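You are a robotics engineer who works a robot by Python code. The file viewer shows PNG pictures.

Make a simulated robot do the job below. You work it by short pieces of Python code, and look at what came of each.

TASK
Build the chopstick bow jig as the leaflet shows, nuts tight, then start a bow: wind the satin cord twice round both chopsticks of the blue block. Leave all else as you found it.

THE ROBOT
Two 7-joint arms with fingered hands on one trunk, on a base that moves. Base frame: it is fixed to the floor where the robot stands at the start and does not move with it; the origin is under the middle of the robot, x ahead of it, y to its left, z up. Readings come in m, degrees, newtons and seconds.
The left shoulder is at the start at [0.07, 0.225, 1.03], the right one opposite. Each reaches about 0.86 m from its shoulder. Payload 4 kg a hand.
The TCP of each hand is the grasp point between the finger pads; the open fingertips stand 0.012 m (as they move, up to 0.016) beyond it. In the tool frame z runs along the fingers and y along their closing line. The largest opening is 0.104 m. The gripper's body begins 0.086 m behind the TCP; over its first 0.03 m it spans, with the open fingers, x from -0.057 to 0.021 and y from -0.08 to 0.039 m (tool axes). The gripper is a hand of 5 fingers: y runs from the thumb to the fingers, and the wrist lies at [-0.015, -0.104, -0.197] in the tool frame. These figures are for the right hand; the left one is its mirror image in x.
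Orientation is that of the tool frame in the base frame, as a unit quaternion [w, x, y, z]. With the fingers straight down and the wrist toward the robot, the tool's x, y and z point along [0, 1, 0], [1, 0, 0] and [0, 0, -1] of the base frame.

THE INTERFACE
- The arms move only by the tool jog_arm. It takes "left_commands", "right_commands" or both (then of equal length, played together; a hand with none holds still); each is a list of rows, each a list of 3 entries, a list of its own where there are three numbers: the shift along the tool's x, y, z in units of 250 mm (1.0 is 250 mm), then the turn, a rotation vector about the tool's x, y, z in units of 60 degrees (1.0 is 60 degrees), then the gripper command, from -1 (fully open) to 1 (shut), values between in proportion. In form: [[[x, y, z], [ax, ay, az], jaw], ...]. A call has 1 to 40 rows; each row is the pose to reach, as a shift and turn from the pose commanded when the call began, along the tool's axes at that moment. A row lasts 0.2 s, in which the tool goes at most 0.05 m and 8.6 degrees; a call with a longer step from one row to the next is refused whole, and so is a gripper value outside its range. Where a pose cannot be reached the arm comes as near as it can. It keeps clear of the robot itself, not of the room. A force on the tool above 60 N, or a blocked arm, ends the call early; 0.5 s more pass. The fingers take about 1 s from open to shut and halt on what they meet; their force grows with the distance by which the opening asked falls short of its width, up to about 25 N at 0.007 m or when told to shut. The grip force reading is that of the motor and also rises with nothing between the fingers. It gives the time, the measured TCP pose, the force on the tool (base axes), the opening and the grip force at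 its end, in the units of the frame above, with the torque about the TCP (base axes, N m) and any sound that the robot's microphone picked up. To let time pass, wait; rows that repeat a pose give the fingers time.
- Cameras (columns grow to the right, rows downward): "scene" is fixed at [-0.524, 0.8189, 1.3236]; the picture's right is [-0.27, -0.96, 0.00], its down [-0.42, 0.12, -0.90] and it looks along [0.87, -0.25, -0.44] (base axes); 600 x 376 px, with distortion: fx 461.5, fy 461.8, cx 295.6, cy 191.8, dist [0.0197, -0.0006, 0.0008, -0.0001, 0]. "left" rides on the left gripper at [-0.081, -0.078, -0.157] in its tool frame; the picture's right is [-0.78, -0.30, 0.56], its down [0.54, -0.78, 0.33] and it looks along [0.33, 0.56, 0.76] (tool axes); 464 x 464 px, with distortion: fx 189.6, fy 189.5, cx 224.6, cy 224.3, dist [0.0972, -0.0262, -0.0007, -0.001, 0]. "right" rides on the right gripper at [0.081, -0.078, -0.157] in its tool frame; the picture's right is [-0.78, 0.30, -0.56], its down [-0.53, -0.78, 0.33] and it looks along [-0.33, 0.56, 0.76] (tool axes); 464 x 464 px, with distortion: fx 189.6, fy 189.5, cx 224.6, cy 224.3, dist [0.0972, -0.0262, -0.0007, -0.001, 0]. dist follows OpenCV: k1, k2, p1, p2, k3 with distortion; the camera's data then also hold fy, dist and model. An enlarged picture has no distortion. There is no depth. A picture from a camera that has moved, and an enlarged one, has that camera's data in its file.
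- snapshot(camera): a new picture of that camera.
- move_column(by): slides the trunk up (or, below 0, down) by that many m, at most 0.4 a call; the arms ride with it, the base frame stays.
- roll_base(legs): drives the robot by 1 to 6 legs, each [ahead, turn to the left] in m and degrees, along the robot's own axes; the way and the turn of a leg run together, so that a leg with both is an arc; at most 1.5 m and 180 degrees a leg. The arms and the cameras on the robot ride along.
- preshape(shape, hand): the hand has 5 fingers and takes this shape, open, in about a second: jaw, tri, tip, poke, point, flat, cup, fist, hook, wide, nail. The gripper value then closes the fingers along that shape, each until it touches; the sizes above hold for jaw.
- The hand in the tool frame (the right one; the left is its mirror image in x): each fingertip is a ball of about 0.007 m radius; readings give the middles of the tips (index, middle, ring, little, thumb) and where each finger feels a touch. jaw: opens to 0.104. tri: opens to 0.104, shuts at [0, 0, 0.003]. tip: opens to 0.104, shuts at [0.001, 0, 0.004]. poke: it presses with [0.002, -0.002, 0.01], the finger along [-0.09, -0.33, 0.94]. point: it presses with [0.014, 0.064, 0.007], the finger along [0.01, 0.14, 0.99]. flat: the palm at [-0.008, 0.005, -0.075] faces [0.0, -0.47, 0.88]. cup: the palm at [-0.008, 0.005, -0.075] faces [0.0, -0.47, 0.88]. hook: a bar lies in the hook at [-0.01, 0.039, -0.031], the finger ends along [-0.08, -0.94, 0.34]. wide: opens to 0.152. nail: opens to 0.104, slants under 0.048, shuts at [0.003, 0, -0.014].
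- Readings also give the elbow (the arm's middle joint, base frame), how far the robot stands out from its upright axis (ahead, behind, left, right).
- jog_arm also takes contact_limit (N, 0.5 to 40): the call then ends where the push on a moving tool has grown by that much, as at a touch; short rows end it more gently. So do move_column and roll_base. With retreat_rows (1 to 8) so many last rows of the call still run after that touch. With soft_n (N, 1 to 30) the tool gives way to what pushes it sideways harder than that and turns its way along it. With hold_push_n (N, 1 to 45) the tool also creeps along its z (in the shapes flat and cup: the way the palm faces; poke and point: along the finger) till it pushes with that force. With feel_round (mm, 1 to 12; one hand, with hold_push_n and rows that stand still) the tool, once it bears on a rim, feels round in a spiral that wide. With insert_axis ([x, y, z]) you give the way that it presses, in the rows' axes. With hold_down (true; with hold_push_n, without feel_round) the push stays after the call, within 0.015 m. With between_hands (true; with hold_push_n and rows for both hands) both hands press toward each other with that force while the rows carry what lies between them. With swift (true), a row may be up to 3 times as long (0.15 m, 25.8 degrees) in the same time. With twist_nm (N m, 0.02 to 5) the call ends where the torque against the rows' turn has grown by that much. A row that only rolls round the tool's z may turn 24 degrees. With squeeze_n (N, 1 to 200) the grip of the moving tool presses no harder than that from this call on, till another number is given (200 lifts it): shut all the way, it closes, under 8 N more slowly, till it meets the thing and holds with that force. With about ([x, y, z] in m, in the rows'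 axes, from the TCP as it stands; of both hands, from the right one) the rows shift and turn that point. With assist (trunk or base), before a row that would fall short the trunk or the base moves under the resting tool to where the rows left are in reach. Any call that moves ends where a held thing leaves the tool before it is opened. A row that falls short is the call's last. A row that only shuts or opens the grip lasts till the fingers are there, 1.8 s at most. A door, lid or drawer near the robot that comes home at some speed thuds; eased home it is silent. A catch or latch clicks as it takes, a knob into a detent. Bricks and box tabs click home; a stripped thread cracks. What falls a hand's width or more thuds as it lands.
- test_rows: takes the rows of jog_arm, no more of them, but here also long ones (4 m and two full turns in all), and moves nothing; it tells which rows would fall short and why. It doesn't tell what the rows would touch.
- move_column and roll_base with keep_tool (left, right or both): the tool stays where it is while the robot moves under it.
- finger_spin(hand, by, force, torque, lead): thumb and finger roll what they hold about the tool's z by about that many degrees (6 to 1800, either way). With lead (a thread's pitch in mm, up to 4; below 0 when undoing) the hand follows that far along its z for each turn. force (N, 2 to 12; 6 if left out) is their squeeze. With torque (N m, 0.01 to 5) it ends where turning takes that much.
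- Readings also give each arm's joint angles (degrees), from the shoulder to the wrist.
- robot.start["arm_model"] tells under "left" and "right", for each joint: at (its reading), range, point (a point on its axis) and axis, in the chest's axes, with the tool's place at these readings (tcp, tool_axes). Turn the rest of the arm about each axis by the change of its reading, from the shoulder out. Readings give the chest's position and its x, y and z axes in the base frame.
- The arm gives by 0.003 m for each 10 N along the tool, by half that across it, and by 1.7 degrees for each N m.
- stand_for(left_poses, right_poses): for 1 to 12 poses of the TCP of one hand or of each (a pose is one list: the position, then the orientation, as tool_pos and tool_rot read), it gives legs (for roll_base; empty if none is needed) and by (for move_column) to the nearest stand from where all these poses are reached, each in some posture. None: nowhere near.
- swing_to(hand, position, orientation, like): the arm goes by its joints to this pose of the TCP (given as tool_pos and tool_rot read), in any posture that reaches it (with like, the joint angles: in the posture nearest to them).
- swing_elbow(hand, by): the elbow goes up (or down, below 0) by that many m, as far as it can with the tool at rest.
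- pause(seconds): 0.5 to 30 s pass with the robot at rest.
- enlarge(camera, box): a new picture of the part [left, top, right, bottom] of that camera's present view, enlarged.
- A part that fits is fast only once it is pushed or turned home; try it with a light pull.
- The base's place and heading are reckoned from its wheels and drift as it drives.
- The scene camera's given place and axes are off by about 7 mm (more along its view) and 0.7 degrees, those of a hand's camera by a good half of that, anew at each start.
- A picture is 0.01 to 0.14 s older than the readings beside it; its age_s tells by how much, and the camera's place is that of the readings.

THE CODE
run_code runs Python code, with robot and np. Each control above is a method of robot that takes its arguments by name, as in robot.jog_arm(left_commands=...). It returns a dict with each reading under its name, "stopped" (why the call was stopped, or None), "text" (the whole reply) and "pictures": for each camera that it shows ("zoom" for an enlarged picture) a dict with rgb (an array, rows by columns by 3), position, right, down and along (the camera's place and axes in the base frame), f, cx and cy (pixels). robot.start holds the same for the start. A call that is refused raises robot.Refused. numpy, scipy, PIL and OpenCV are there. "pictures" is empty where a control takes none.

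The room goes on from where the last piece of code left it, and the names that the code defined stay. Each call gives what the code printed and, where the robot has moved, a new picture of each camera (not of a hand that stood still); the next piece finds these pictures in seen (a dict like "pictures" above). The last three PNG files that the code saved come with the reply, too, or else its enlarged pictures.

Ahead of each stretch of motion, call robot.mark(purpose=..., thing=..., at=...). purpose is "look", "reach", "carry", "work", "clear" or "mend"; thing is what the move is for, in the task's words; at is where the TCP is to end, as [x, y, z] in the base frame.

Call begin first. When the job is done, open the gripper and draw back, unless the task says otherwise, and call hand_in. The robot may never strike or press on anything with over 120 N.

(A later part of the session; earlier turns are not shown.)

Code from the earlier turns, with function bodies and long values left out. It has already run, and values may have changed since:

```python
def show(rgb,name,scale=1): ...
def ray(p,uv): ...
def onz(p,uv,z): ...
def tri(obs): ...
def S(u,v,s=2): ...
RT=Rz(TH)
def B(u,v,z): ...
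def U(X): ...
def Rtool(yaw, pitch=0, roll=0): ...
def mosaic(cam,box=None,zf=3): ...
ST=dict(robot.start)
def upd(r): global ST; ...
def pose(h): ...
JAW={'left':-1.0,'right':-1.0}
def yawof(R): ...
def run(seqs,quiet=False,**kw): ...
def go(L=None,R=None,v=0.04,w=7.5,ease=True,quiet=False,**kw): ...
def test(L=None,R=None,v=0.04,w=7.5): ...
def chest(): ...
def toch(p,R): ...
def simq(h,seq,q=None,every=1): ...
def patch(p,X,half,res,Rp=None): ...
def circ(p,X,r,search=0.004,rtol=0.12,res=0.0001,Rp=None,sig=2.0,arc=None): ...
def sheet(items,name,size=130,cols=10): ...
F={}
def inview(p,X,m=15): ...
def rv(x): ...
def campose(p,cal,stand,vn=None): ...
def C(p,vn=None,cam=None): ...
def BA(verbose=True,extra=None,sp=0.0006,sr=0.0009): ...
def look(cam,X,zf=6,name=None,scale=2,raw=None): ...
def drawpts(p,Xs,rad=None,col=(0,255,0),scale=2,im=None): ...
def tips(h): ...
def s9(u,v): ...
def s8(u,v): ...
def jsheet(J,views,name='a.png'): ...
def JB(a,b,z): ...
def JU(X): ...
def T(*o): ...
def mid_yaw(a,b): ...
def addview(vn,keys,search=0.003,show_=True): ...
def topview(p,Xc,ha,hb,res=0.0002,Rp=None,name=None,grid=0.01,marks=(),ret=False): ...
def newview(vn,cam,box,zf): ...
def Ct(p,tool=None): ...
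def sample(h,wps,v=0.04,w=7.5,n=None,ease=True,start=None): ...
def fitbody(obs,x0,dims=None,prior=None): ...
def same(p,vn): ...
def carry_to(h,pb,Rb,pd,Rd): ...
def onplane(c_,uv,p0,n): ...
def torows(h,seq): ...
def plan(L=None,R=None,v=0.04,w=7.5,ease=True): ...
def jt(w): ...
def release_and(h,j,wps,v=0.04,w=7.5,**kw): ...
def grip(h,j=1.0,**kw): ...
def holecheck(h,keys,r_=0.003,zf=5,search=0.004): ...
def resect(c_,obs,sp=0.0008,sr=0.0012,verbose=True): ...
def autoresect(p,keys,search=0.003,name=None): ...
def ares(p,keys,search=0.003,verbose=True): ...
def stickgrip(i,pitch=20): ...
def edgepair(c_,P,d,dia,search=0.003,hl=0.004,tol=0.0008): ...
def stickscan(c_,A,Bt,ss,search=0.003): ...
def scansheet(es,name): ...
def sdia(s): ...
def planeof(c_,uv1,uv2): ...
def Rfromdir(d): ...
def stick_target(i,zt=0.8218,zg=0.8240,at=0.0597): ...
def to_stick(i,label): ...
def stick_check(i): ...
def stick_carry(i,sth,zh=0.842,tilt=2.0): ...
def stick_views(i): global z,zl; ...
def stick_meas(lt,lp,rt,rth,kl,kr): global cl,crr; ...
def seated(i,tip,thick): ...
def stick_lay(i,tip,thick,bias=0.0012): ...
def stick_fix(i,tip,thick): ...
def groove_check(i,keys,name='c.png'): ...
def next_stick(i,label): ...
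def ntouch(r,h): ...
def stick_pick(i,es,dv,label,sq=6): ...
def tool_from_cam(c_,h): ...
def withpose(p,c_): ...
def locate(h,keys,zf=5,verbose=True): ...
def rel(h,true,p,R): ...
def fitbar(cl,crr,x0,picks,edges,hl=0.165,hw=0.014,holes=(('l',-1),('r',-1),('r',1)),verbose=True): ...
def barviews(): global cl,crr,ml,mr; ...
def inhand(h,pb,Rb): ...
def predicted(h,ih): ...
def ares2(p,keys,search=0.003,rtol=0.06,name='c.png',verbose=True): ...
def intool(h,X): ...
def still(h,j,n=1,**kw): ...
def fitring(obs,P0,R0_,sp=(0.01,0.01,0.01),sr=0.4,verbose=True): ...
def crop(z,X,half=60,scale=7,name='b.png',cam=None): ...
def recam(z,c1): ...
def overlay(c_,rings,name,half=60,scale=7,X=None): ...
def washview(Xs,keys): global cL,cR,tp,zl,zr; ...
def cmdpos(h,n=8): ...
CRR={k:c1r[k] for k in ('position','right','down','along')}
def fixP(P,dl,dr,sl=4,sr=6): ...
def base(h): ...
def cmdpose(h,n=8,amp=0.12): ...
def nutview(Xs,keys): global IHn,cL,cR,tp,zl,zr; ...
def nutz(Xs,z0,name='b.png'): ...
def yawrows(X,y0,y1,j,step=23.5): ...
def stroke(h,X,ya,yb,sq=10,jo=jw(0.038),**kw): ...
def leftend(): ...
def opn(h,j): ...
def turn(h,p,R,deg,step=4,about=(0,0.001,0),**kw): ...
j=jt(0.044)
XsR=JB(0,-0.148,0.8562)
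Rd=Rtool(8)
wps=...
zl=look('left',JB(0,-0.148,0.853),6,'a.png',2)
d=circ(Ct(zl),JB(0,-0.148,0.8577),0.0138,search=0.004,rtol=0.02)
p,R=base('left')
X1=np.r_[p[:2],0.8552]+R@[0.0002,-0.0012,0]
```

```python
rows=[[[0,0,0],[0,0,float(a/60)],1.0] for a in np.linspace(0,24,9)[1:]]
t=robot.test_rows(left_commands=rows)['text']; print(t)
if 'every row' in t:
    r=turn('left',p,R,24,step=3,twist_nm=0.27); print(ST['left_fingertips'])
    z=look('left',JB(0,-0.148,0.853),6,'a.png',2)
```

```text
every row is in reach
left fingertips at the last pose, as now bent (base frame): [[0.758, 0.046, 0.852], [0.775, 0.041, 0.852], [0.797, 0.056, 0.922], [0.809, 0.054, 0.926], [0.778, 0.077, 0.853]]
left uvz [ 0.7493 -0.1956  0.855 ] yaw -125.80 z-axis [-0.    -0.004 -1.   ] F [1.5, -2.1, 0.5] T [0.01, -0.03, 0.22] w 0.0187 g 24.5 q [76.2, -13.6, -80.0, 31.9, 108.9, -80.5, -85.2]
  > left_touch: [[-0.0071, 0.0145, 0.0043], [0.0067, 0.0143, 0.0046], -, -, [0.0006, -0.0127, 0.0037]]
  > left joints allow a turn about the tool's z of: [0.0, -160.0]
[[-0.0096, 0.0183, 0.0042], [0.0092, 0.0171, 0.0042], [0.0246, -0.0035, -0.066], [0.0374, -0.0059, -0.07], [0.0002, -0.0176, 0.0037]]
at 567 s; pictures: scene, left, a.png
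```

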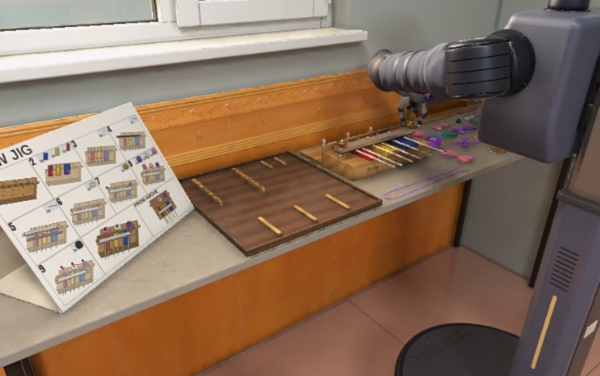

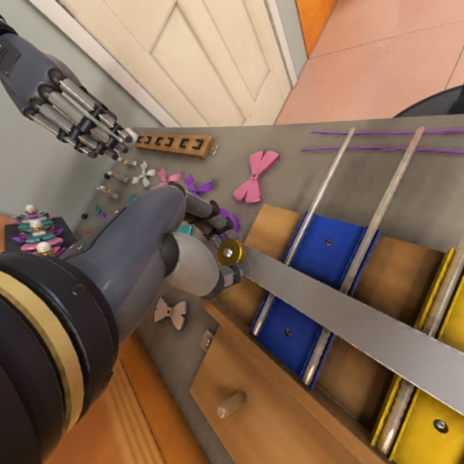

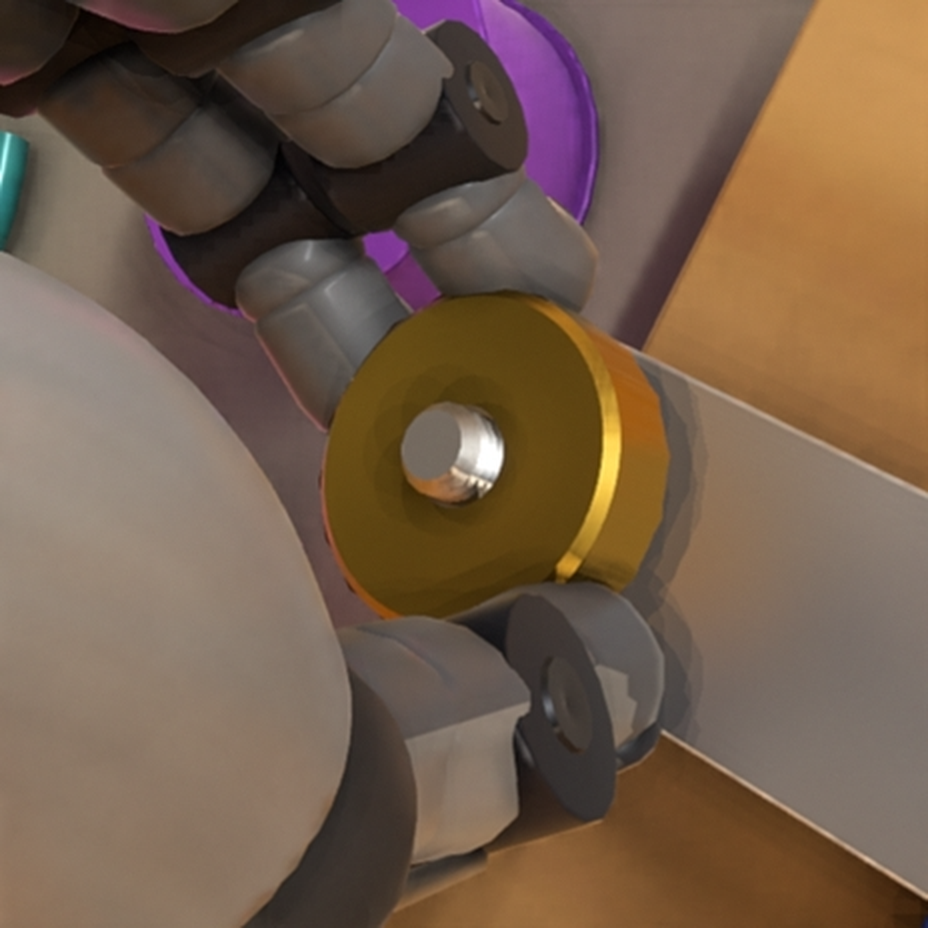

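```python
jo=jt(0.040); opn('left',jo)
XsR=JB(0,-0.148,0.8552); p,R=base('left'); y0=yawof(R)
r=run({'left':[(XsR,Rtool(y0),jo)]+yawrows(XsR,y0,5,jo)},quiet=True)
zl=look('left',JB(0,-0.148,0.853),6); d=circ(Ct(zl),JB(0,-0.148,0.8572),0.0138,search=0.004,rtol=0.02); e=intool('left',d['X']); print(e)
p,R=base('left'); p1=p+R@[e[0],e[1]-0.001,0]*0.8 if False else p+0.8*(R@[e[0],e[1]-0.001,0])
r=run({'left':[(p1,R,jo),(p1,R,1)]},squeeze_n=25)
def nutshot(X):
    raw=robot.snapshot(camera='left')['pictures']['left']; z=robot.enlarge(camera='left',box=[200,225,264,289])['pictures']['zoom']; return np.asarray(z['rgb'])
i0=nutshot(XsR); r=turn('left',p,R,10,step=5,twist_nm=0.4); i1=nutshot(XsR)
show(np.hstack([i0,i1]),'a.png',1.5)
```

```text
[-0.0002 -0.0013 -0.0033]
left uvz [ 0.7483 -0.1975  0.8553] yaw 4.83 z-axis [-0.001  0.002 -1.   ] F [2.2, -0.7, 0.3] T [-0.02, -0.01, -0.05] w 0.0183 g 25.2 q [74.4, -8.4, -90.0, 76.2, 37.4, -88.7, 90.8]
  > left_touch: [[-0.0054, 0.0124, 0.004], [0.0071, 0.0141, 0.0042], -, -, [0.0002, -0.0141, 0.0031]]
  > left joints allow a turn about the tool's z of: [130.0, -30.0]
left uvz [ 0.7492 -0.1953  0.8551] yaw -4.78 z-axis [ 0.002  0.004 -1.   ] F [1.6, 1.2, -0.2] T [0.0, -0.05, 0.05] w 0.0182 g 25.5 q [74.7, -5.2, -90.2, 79.5, 37.9, -83.1, 83.3]
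  > left_touch: [[-0.0084, 0.0134, 0.0046], [0.0072, 0.0131, 0.0032], -, -, [-0.0027, -0.0142, 0.003]]
  > left joints allow a turn about the tool's z of: [120.0, -40.0]
at 575 s; pictures: scene, left, a.png
```

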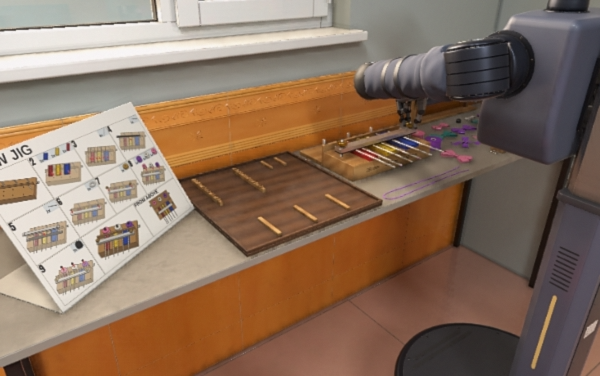

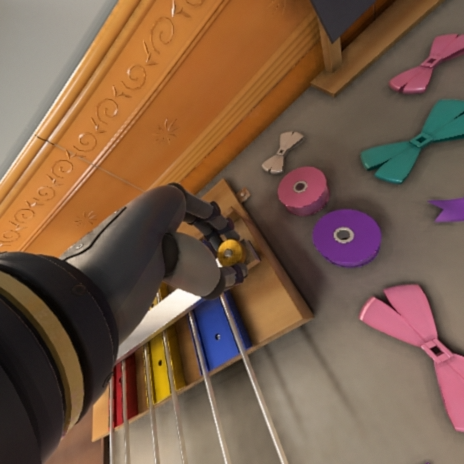

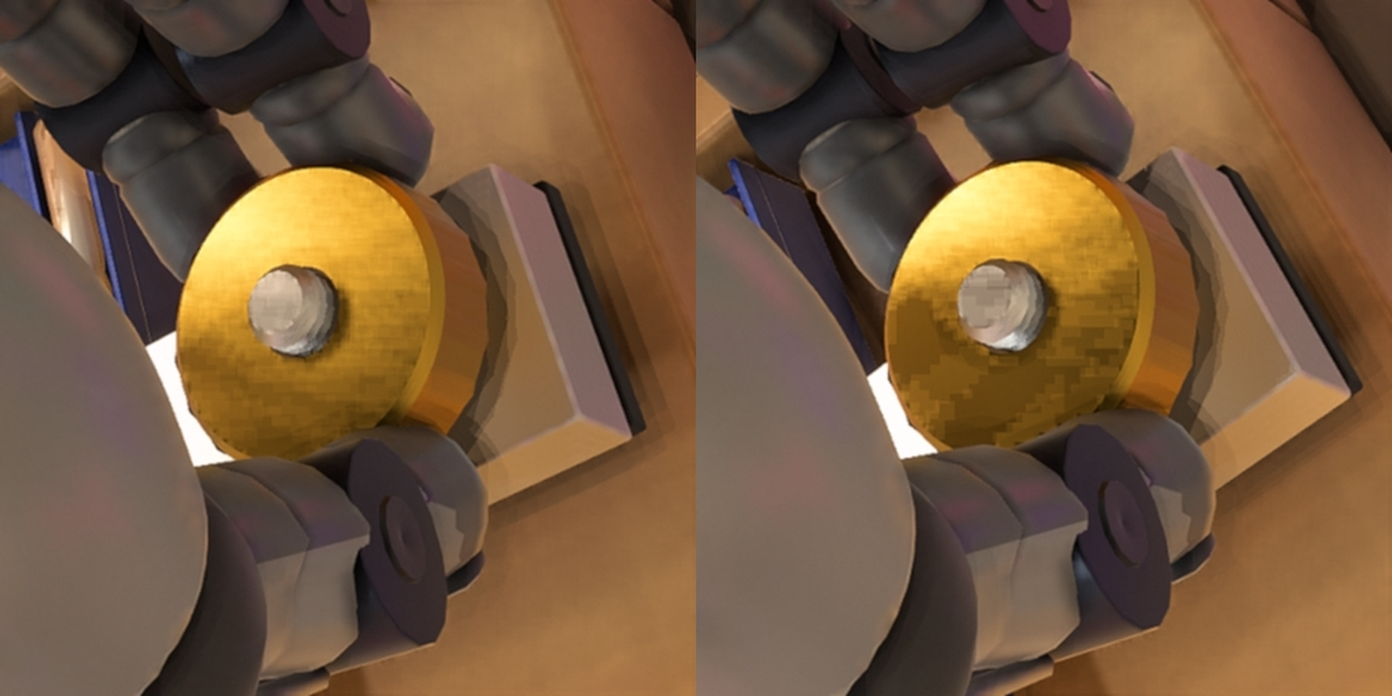

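```python
r=turn('left',p,R,60,step=4,twist_nm=0.36); print(ST['left_fingertips']); i2=nutshot(XsR)
show(np.hstack([i1,i2]),'a.png',1.5)
```

```text
left uvz [ 0.7502 -0.1964  0.8553] yaw -53.21 z-axis [ 0.004 -0.001 -1.   ] F [-0.2, 0.6, 1.5] T [0.01, 0.03, 0.37] w 0.0178 g 24.7 q [77.1, 5.0, -90.9, 80.7, 60.0, -52.5, 29.8]
  > left_touch: [[-0.0081, 0.0128, 0.0041], [0.0067, 0.0127, 0.0045], -, -, [-0.0011, -0.0149, 0.0027]]
  > left joints allow a turn about the tool's z of: [70.0, -90.0]
  > stopped in row 13 (left hand): the torque grew by the amount asked; the commanded pose is now the measured one
STOPPED stopped in row 13 (left hand): the torque grew by the amount asked; the commanded pose is now the measured one
[[-0.0105, 0.0168, 0.0046], [0.0106, 0.0159, 0.0042], [0.0255, -0.0048, -0.0658], [0.0371, -0.0061, -0.0709], [-0.0016, -0.0187, 0.0034]]
at 578 s; pictures: scene, left, a.png
```

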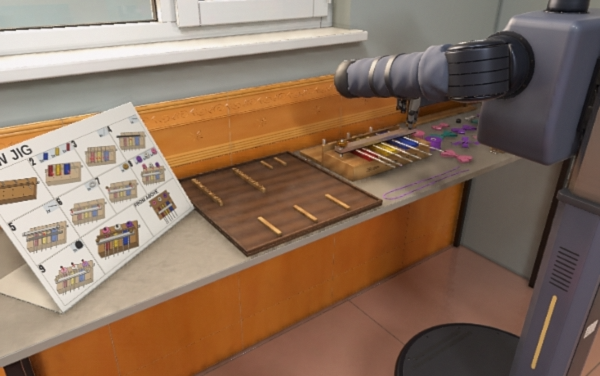

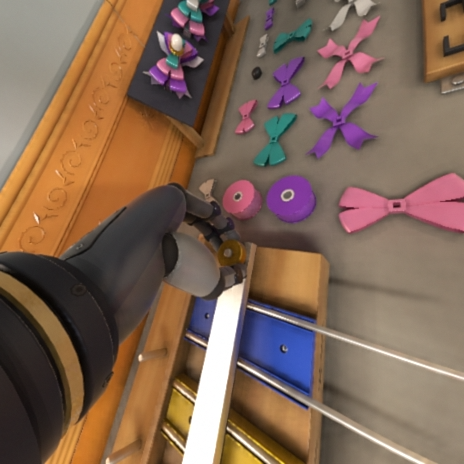

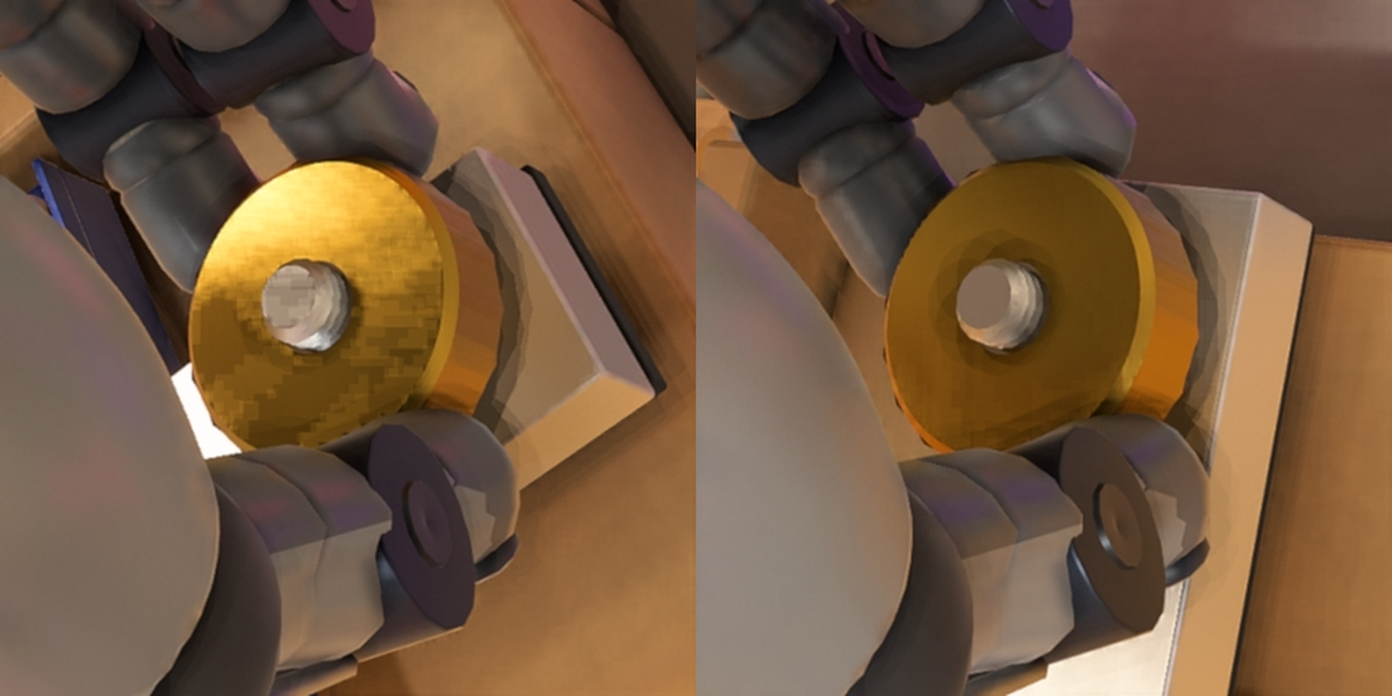

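```python
r=turn('left',p,R,9,step=3,twist_nm=0.14,contact_limit=6); print(ST['left_fingertips']); i3=nutshot(XsR)
show(np.hstack([i2,i3]),'a.png',1.5)
```

```text
left uvz [ 0.7561 -0.1994  0.8548] yaw -57.15 z-axis [ 0.009 -0.005 -1.   ] F [14.8, -6.2, 0.4] T [-0.09, 0.0, 0.0] w 0.0091 g 25.2 q [77.0, 4.9, -90.4, 79.0, 63.1, -50.7, 23.2]
  > left_touch: [[-0.0078, 0.009, 0.0044], -, -, -, [0.0098, 0.0031, -0.0008]]
  > left joints allow a turn about the tool's z of: [70.0, -90.0]
  > stopped in row 3 (left hand): the force on the tool changed by as much as was asked; the commanded pose now lies on the row's line, as far along as the tool got
STOPPED stopped in row 3 (left hand): the force on the tool changed by as much as was asked; the commanded pose now lies on the row's line, as far along as the tool got
[[-0.009, 0.0127, 0.0041], [0.0091, 0.011, 0.003], [0.0255, -0.0048, -0.0658], [0.0371, -0.0061, -0.0709], [0.0102, 0.0067, -0.0069]]
at 579 s; pictures: scene, left, a.png
```

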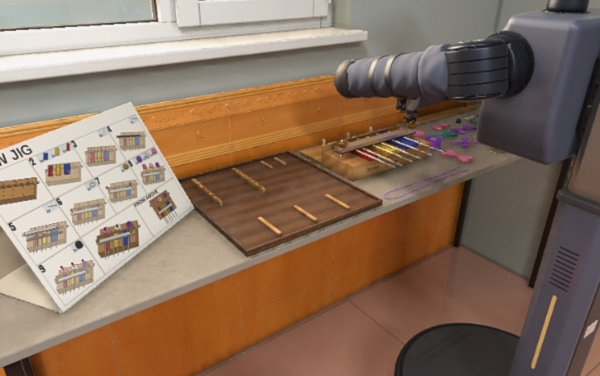

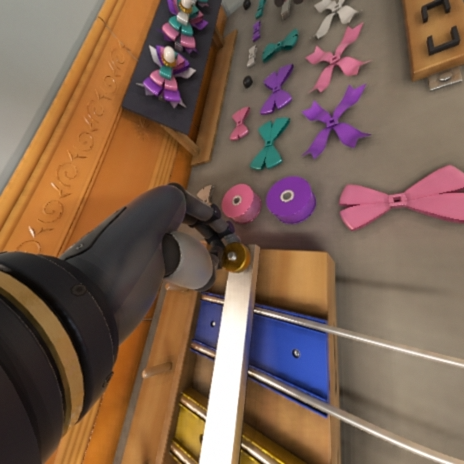

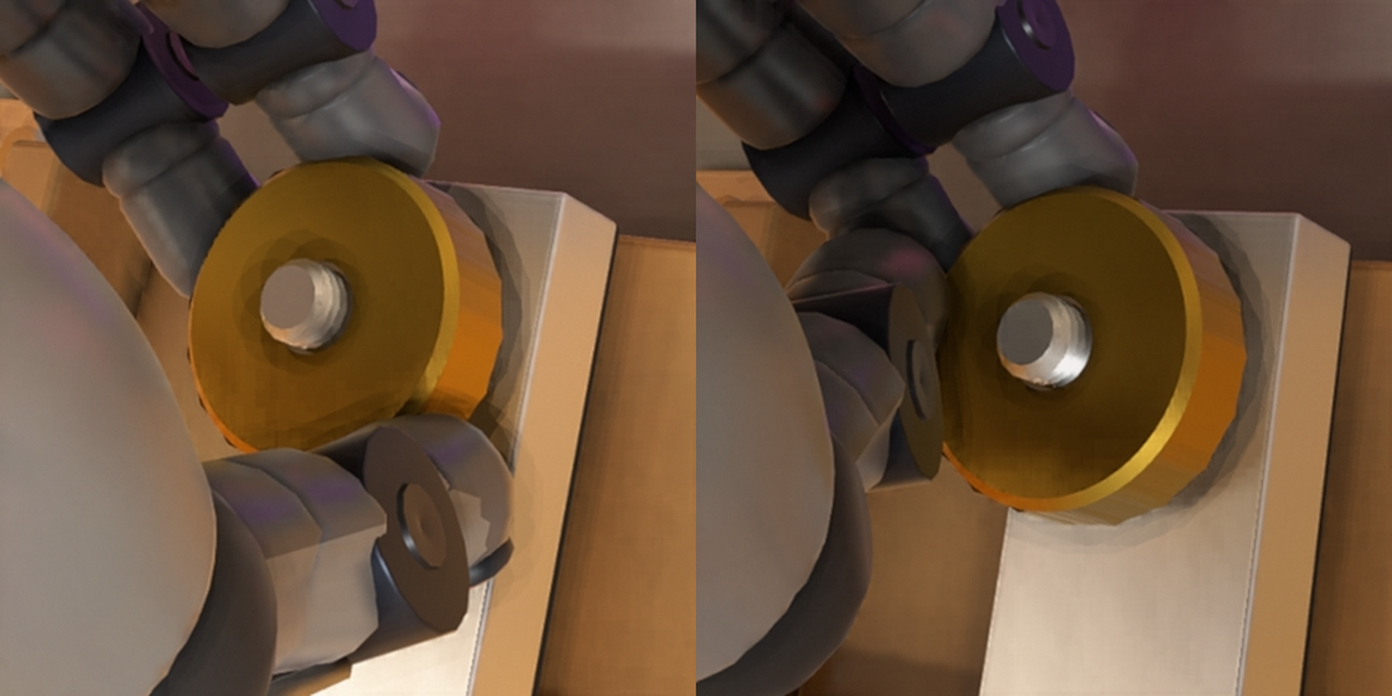

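```python
mL1=mosaic('left',[180,0,464,260],3); mL1['tool']=pose('left'); show(mL1['rgb'],'a.png',1.3)
mR1=mosaic('right',[20,150,380,464],3); mR1['tool']=pose('right'); show(mR1['rgb'],'b.png',1)
mS=mosaic('scene',[400,95,530,175],6); show(mS['rgb'],'c.png',1.6)
```

```text
at 579 s; pictures: a.png, b.png, c.png
```

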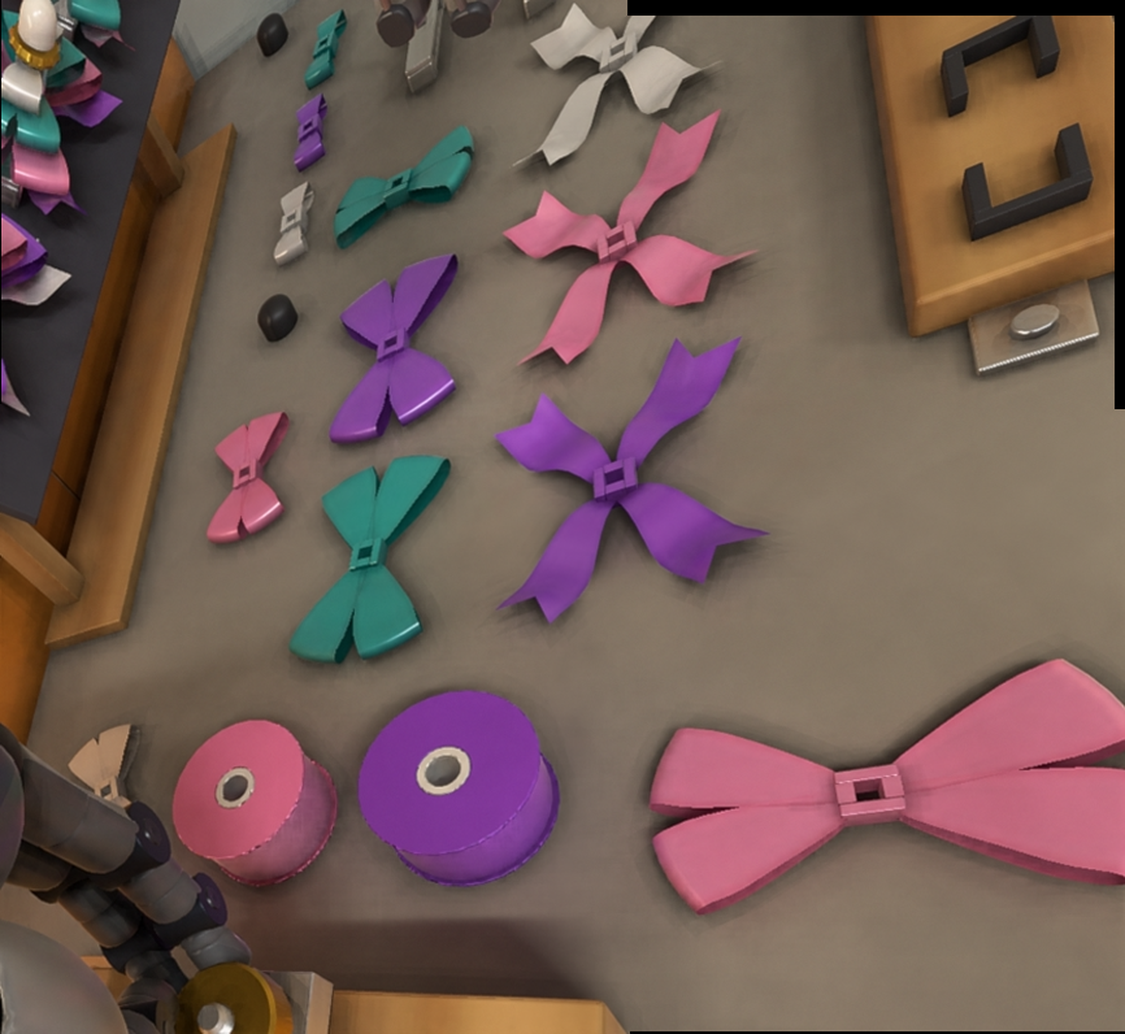

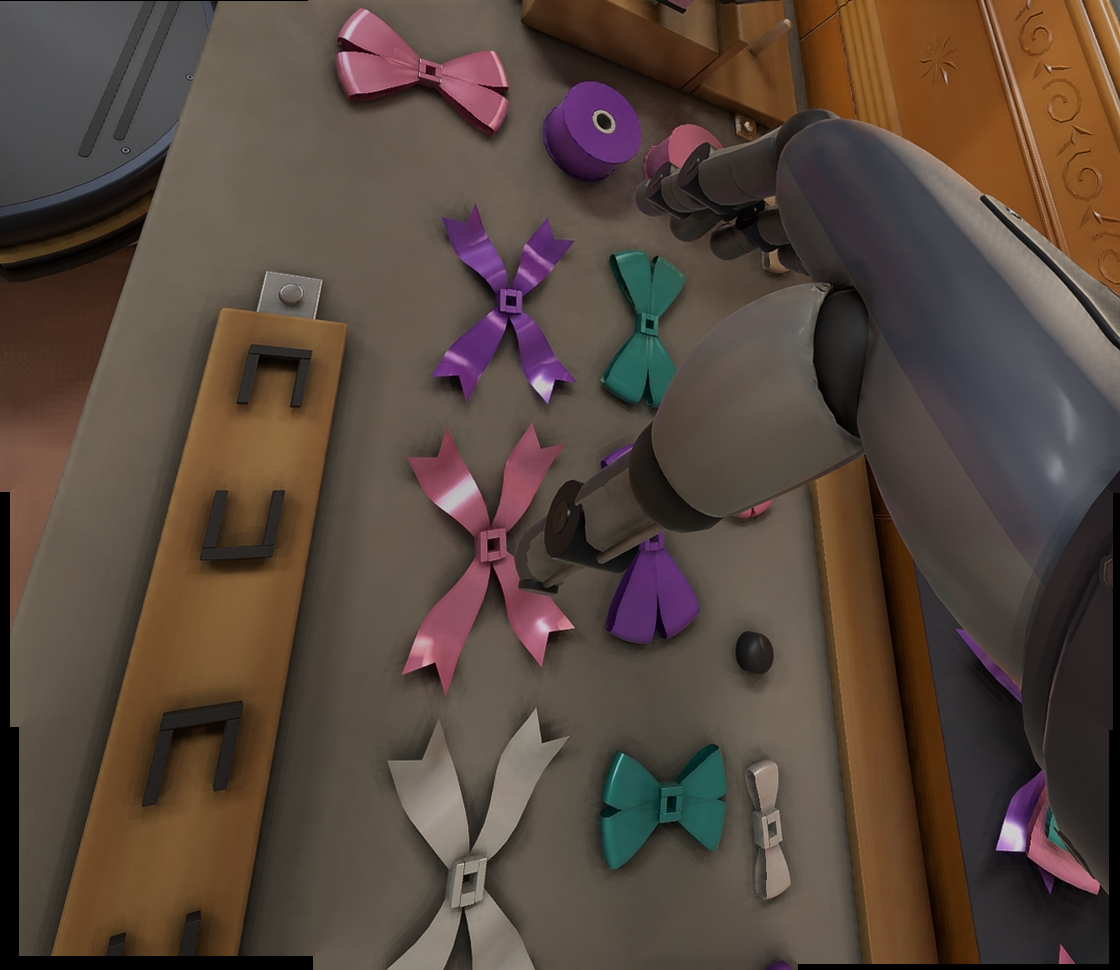

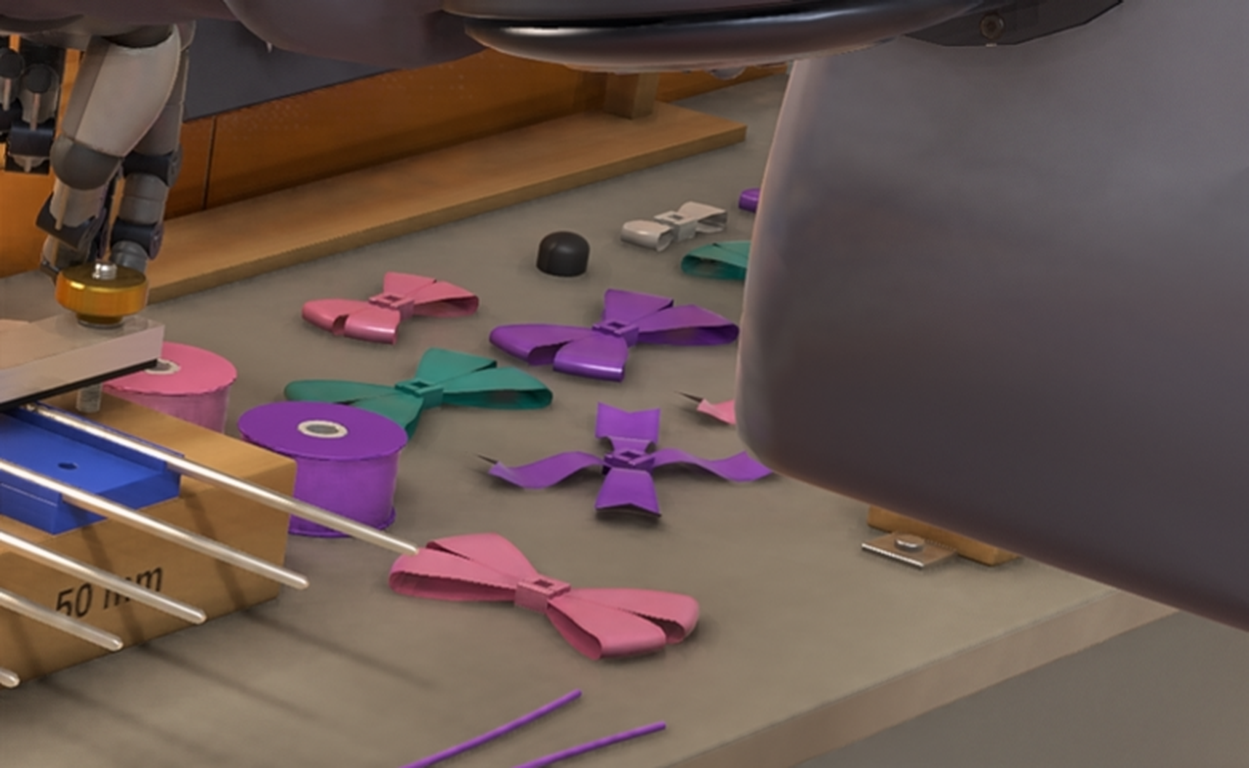

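```python
cl1=Ct(mL1); cr1=recam(mR1,CRR)
im=topview(cl1,B(0.78,-0.36,0.768),0.17,0.16,0.0004,name='a.png',grid=0.02)
for k in ('pink','purple'):
    X=F[k][0]; d=circ(cl1,X,0.027,search=0.002,rtol=0.15,res=0.0002); print(k,U(X),U(d['X']),d['r'])
sL=lambda u,v:S(u,v,1.3); sS=lambda u,v:S(u,v,1.6); cs=C(mS)
def T2(*o):
    X=tri([(c,np.array(uv,float)) for c,uv in o]); X=X[0] if isinstance(X,tuple) else X
    return X
print('cap1 top',U(T2((cl1,sL(275,308)),(cr1,(756,652)),(cs,sS(563,236)))))
for nm,uv in [('foot FL',(127,627)),('foot BL',(48,645)),('foot FR',(235,132))]: print(nm,U(onz(cl1,sL(*uv),0.765)))
mw=mosaic('left',[0,0,232,300],2); mw['tool']=pose('left'); show(mw['rgb'],'b.png',1.7)
```

```text
pink [ 0.8054 -0.2952  0.79  ] [ 0.8052 -0.2966  0.79  ] 0.028781448076201345
purple [ 0.7266 -0.2935  0.7898] [ 0.7266 -0.2946  0.7898] 0.028766333048252945
cap1 top [ 0.8471 -0.5905  0.7741]
foot FL [ 0.9088 -0.4125  0.765 ]
foot BL [ 0.9677 -0.4156  0.765 ]
foot FR [ 0.9186 -0.8063  0.765 ]
at 579 s; pictures: a.png, b.png
```

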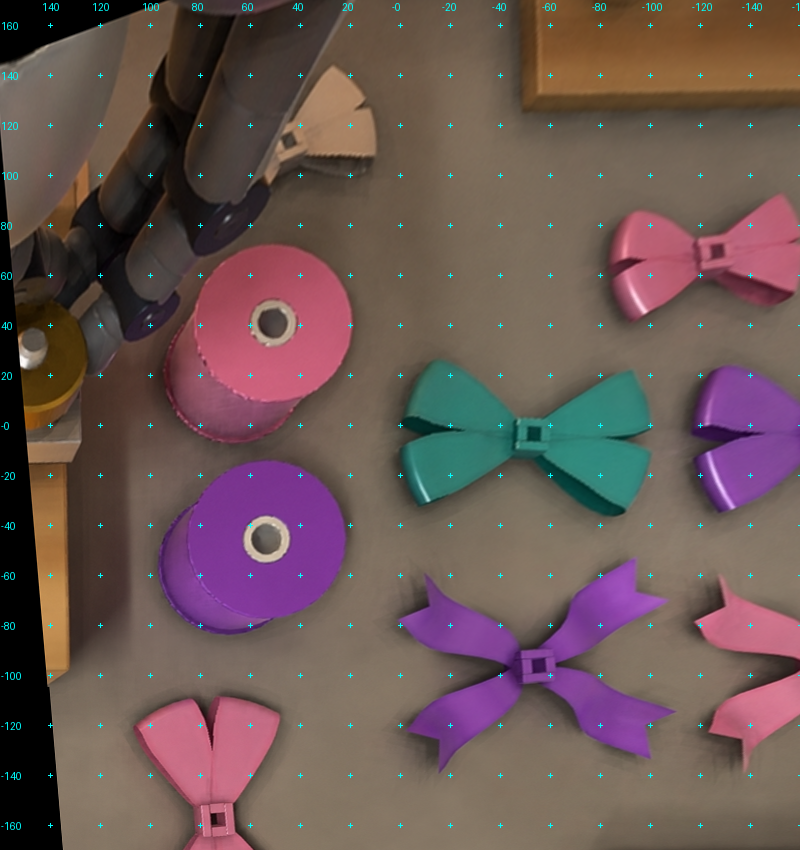

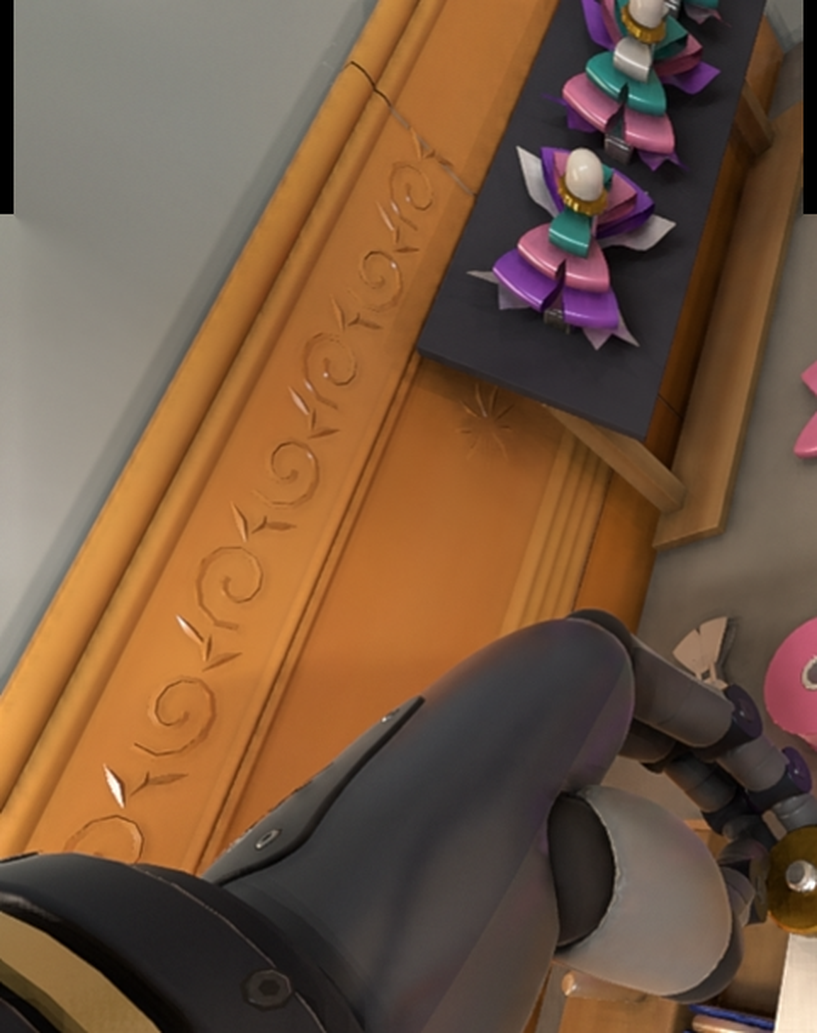

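```python
cw=Ct(mw); sW=lambda u,v:S(u,v,1.7)
for uv in [(654,560),(641,625)]: print('back edge',U(onz(cw,sW(*uv),0.761)))
mr2=mosaic('right',[230,0,464,464],2); show(mr2['rgb'],'a.png',1.2); cr2=recam(mr2,CRR)
ms2=mosaic('scene',[280,40,480,170],4); show(ms2['rgb'],'b.png',1.4); cs2=C(ms2)
```

```text
back edge [ 0.9713 -0.4095  0.761 ]
back edge [ 0.967  -0.3612  0.761 ]
at 579 s; pictures: a.png, b.png
```

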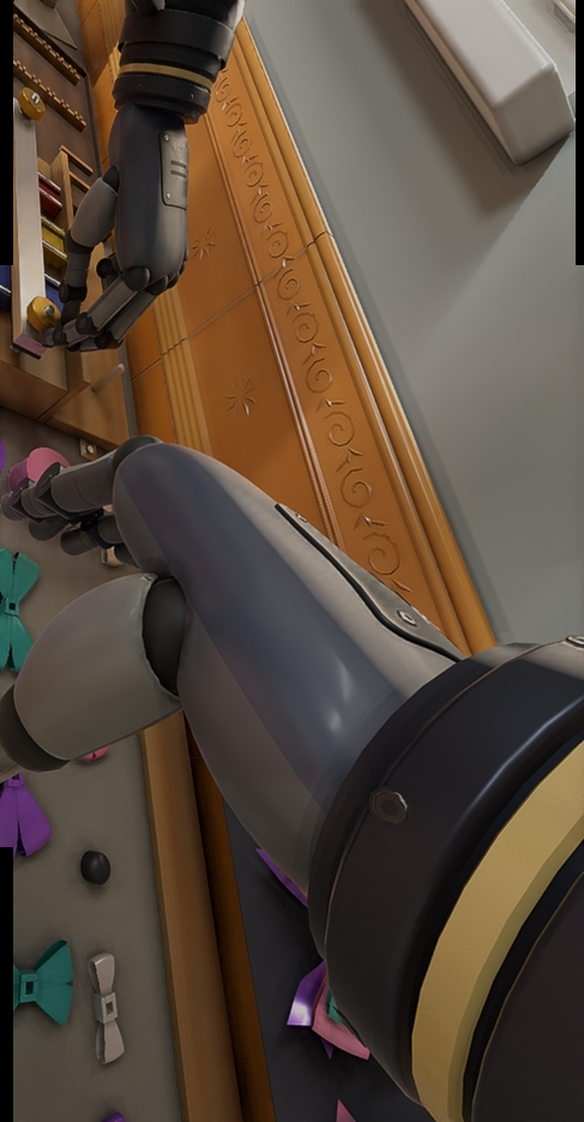

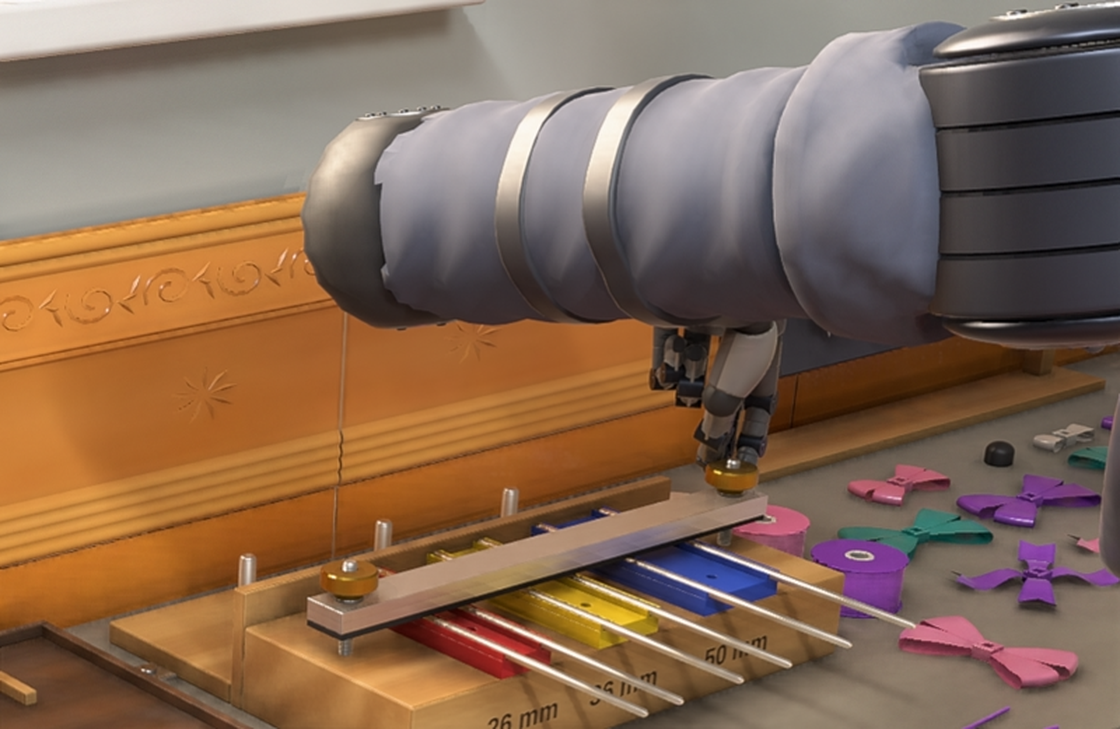

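```python
s2=lambda u,v:S(u,v,1.4); r2=lambda u,v:S(u,v,1.2)
for o in [[(cs2,s2(207,395)),(cr2,r2(204,243))],[(cs2,s2(473,338)),(cr2,r2(242,396))],[(cs2,s2(473,338)),(cr2,r2(242,396)),(cw,sW(487,410))],[(cs2,s2(338,487)),(cr2,r2(167,352))]]:
    X,e=tri([(c,np.array(uv)) for c,uv in o]); print(U(X),np.round(e,4))
def onu(c,uv,u):
    o,d=ray(c,np.array(uv)); n=RT[:,0]; t=(u-U(o)[0])/(d@n); return o+t*d
print('board BL: ',[np.round(U(onu(cw,sW(645,440),u)),3) for u in (0.90,0.92,0.94)])
print('board TL: ',[np.round(U(onu(cw,sW(419,350),u)),3) for u in (0.92,0.94,0.96)])
print('board bottom edge in right cam',[np.round(U(onu(cr2,r2(250,960),u)),3) for u in (0.90,0.92,0.94)])
print('board bottom edge in scene',[np.round(U(onu(cs2,s2(790,375),u)),3) for u in (0.90,0.92,0.94)])
print('sill corner',[np.round(U(onu(cr2,r2(515,165),u)),3) for u in (0.86,0.88,0.90,0.92)])
```

```text
[0.9651 0.0259 0.8856] [0.001 0.001]
[ 0.9707 -0.1926  0.8854] [0.0009 0.0009]
[ 0.9086 -0.2546  0.9119] [0.0912 0.0118 0.0944]
[ 0.967  -0.0801  0.8112] [0.0043 0.0043]
board BL:  [array([ 0.9  , -0.412,  0.841]), array([ 0.92 , -0.431,  0.828]), array([ 0.94 , -0.449,  0.814])]
board TL:  [array([ 0.92 , -0.38 ,  0.939]), array([ 0.94 , -0.395,  0.934]), array([ 0.96 , -0.41 ,  0.928])]
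board bottom edge in right cam [array([ 0.9  , -0.633,  0.847]), array([ 0.92 , -0.64 ,  0.833]), array([ 0.94 , -0.647,  0.82 ])]
board bottom edge in scene [array([ 0.9  , -0.42 ,  0.841]), array([ 0.92 , -0.444,  0.832]), array([ 0.94 , -0.468,  0.823])]
sill corner [array([ 0.86 , -0.239,  1.094]), array([ 0.88 , -0.221,  1.095]), array([ 0.9  , -0.203,  1.097]), array([ 0.92 , -0.184,  1.098])]
at 579 s; pictures: none, as the robot has not moved
```

```python
Rs=Rtool(-45); j=jt(0.070); p,R=base('left')
pk=F['pink'][0]; pu=F['purple'][0]
J0=JAW['left']; JAW['left']=jt(0.03)
wps=[(p+[0,0,0.012],R,jt(0.044),0.006),(p+[0,0,0.034],R,jt(0.05)),(B(0.79,-0.27,0.885),Rs,j),(np.r_[pk[:2],0.85],Rs,j),(np.r_[pk[:2],0.822],Rs,j)]
w2=wps+[(np.r_[pk[:2],0.7815],Rs,j),(np.r_[pk[:2],0.87],Rs,j),(JB(0.135,-0.1,0.885),Rs,j),(JB(0.135,0.105,0.87),Rs,j),(JB(0.135,0.105,0.795),Rs,j)]
s=plan(L=w2); simq('left',s['left'],every=3); test(L=w2); JAW['left']=J0
```

```text
0 [ 77.   5. -90.  80.  63. -51.  24.] [0.61 0.2  1.08]
3 [ 80.   0. -89.  75.  64. -55.  28.] [0.61 0.17 1.1 ]
6 [ 75. -20. -90.  41.  63. -48.  23.] [0.58 0.05 1.08]
9 [ 76. -20. -89.  41.  63. -49.  23.] [0.58 0.05 1.08]
12 [ 79.  -7. -86.  52.  68. -52.  18.] [0.61 0.12 1.09]
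15 [ 79.   7. -84.  59.  73. -52.   9.] [0.61 0.21 1.09]
18 [ 77.  24. -82.  71.  76. -51.   2.] [0.59 0.3  1.08]
21 [ 70.  29. -82.  70.  78. -45.  -6.] [0.57 0.33 1.05]
22 [ 69.  29. -82.  68.  78. -44.  -7.] [0.57 0.32 1.05]
23 rows: left hand would fall short: row 8, 9 (row 8: the arm would meet the robot's body; short by 0.034 m and 0.0 degrees; another posture of the arm reaches the last pose; with assist the robot looks for a place from which the rows are in reach)
left fingertips at the last pose, as now bent (base frame): [[0.82, 0.33, 0.791], [0.826, 0.346, 0.792], [0.819, 0.367, 0.861], [0.823, 0.379, 0.866], [0.822, 0.35, 0.801]]
at 579 s; pictures: scene
```

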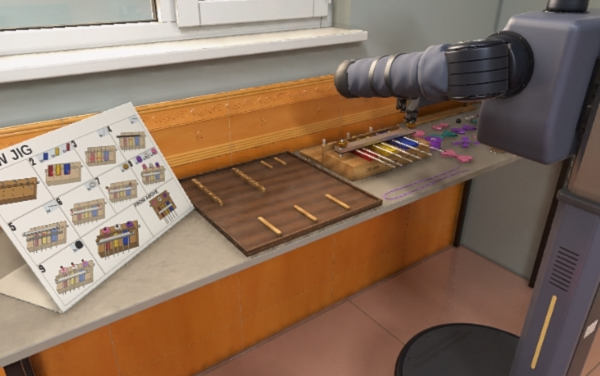

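```python
p,R=base('left'); J0=JAW['left']; JAW['left']=jt(0.03)
wl=[(p+[0,0,0.012],R,jt(0.044),0.006),(p+[0,0,0.045],R,jt(0.05)),(B(0.72,0.0,0.925),Rtool(-58),jt(0.05)),(B(0.66,0.27,0.92),Rtool(-60),jt(0.05))]
s=plan(L=wl); simq('left',s['left'],every=4); test(L=wl); JAW['left']=J0
Rs=Rtool(45); j=jt(0.070)
wr=[(B(0.77,-0.34,0.89),Rtool(52),j),(np.r_[pk[:2],0.85],Rs,j),(np.r_[pk[:2],0.822],Rs,j)]
w2=wr+[(np.r_[pk[:2],0.7815],Rs,j),(np.r_[pk[:2],0.87],Rs,j),(JB(0.135,-0.1,0.885),Rs,j),(JB(0.135,0.105,0.87),Rs,j),(JB(0.135,0.105,0.795),Rs,j)]
s=plan(R=w2); simq('right',s['right'],every=3); test(R=w2)
```

```text
0 [ 77.   5. -90.  80.  63. -51.  24.] [0.61 0.2  1.08]
4 [ 81.  17. -87.  93.  67. -56.  24.] [0.61 0.26 1.1 ]
8 [ 81.  44. -85. 112.  77. -55.  12.] [0.54 0.4  1.12]
12 [ 78.  71. -83. 118.  94. -52. -15.] [0.42 0.49 1.13]
15 [ 75.  84. -81. 114. 107. -54. -36.] [0.35 0.51 1.14]
16 rows: every row is in reach
left fingertips at the last pose, as now bent (base frame): [[0.541, 0.456, 0.916], [0.551, 0.47, 0.917], [0.549, 0.492, 0.986], [0.556, 0.502, 0.992], [0.548, 0.475, 0.926]]
0 [ 54.  83. -56.  94. 119. -71. -65.] [ 0.34 -0.59  1.13]
3 [ 59.  69. -60.  95. 102. -61. -39.] [ 0.4  -0.57  1.09]
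6 [ 61.  55. -67.  89.  85. -52. -18.] [ 0.47 -0.53  1.06]
9 [ 60.  54. -68.  89.  84. -51. -18.] [ 0.47 -0.52  1.05]
12 [ 68.  43. -69.  84.  79. -57.  -9.] [ 0.52 -0.48  1.06]
15 [ 72.  26. -72.  72.  74. -57.  -3.] [ 0.58 -0.39  1.06]
18 [ 74.  10. -76.  63.  67. -56.   6.] [ 0.6  -0.31  1.06]
21 [ 70.  -1. -78.  49.  64. -48.   4.] [ 0.6  -0.24  1.04]
22 [ 69.  -2. -79.  47.  64. -47.   3.] [ 0.59 -0.24  1.03]
23 rows: right hand would fall short: row 21, 22, 23 (row 21: the arm would meet the other arm; short by 0.029 m and 0.0 degrees; the last pose is in reach with the trunk moved by -0.1 m; with assist the robot looks for a place from which the rows are in reach)
right fingertips at the last pose, as now bent (base frame): [[0.832, 0.398, 0.792], [0.848, 0.391, 0.791], [0.863, 0.384, 0.795], [0.876, 0.375, 0.814], [0.787, 0.29, 0.793]]
at 579 s; pictures: scene
```

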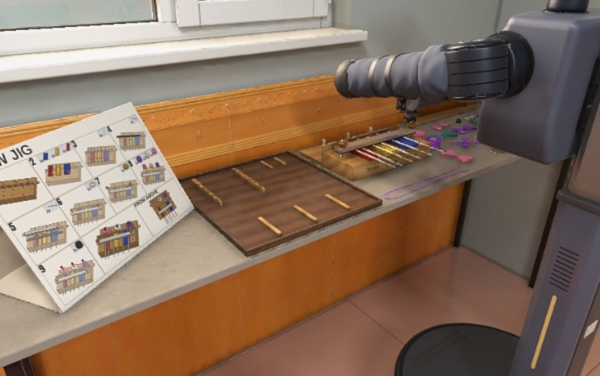

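```python
robot.mark(purpose='clear',thing='right brass nut',at=[float(x) for x in wl[-1][0]])
JAW['left']=jt(0.03); r=go(L=wl[:1],quiet=True)
robot.mark(purpose='reach',thing='pink spool',at=[float(x) for x in np.r_[pk[:2],0.7815]])
r=upd(robot.preshape(shape='tri',hand='right')); JAW['right']=-1
r=go(L=wl[1:],R=wr)
hc=holecheck('right',['pink','purple']); print(intool('right',hc['pink']),ST['right_fingertips'],U(base('right')[0]))
z=look('right',pk,3,'a.png',2)
```

```text
left uvz [0.6613 0.2682 0.9203] yaw -59.97 z-axis [ 0.002  0.004 -1.   ] F [-0.1, -0.9, -0.2] T [-0.01, -0.01, -0.04] w 0.0518 g 0.0 q [73.3, 82.8, -78.6, 114.1, 106.5, -54.3, -35.7]
right uvz [ 0.8057 -0.2957  0.8226] yaw 44.98 z-axis [ 0.  0. -1.] F [-0.2, 0.2, 0.3] T [-0.01, 0.0, -0.01] w 0.0722 g 0.0 q [56.1, 52.6, -63.6, 86.8, 82.0, -52.0, -19.6]
  > left joints allow a turn about the tool's z of: [160.0, -170.0]
  > right joints allow a turn about the tool's z of: [190.0, -110.0]
pink [-0.92 -0.94  0.  ] r 8.36 s 0.92
purple [-1.31 -0.35  0.  ] r 8.38 s 1.15
[ 0.0006 -0.0011  0.0326] [[0.0093, 0.0429, 0.0039], [-0.0091, 0.0433, 0.0035], [-0.0249, -0.0058, -0.0555], [-0.036, -0.0081, -0.0603], [-0.0001, -0.0437, 0.0029]] [ 0.8057 -0.2961  0.8217]
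at 585 s; pictures: scene, right, left, c.png, a.png
```

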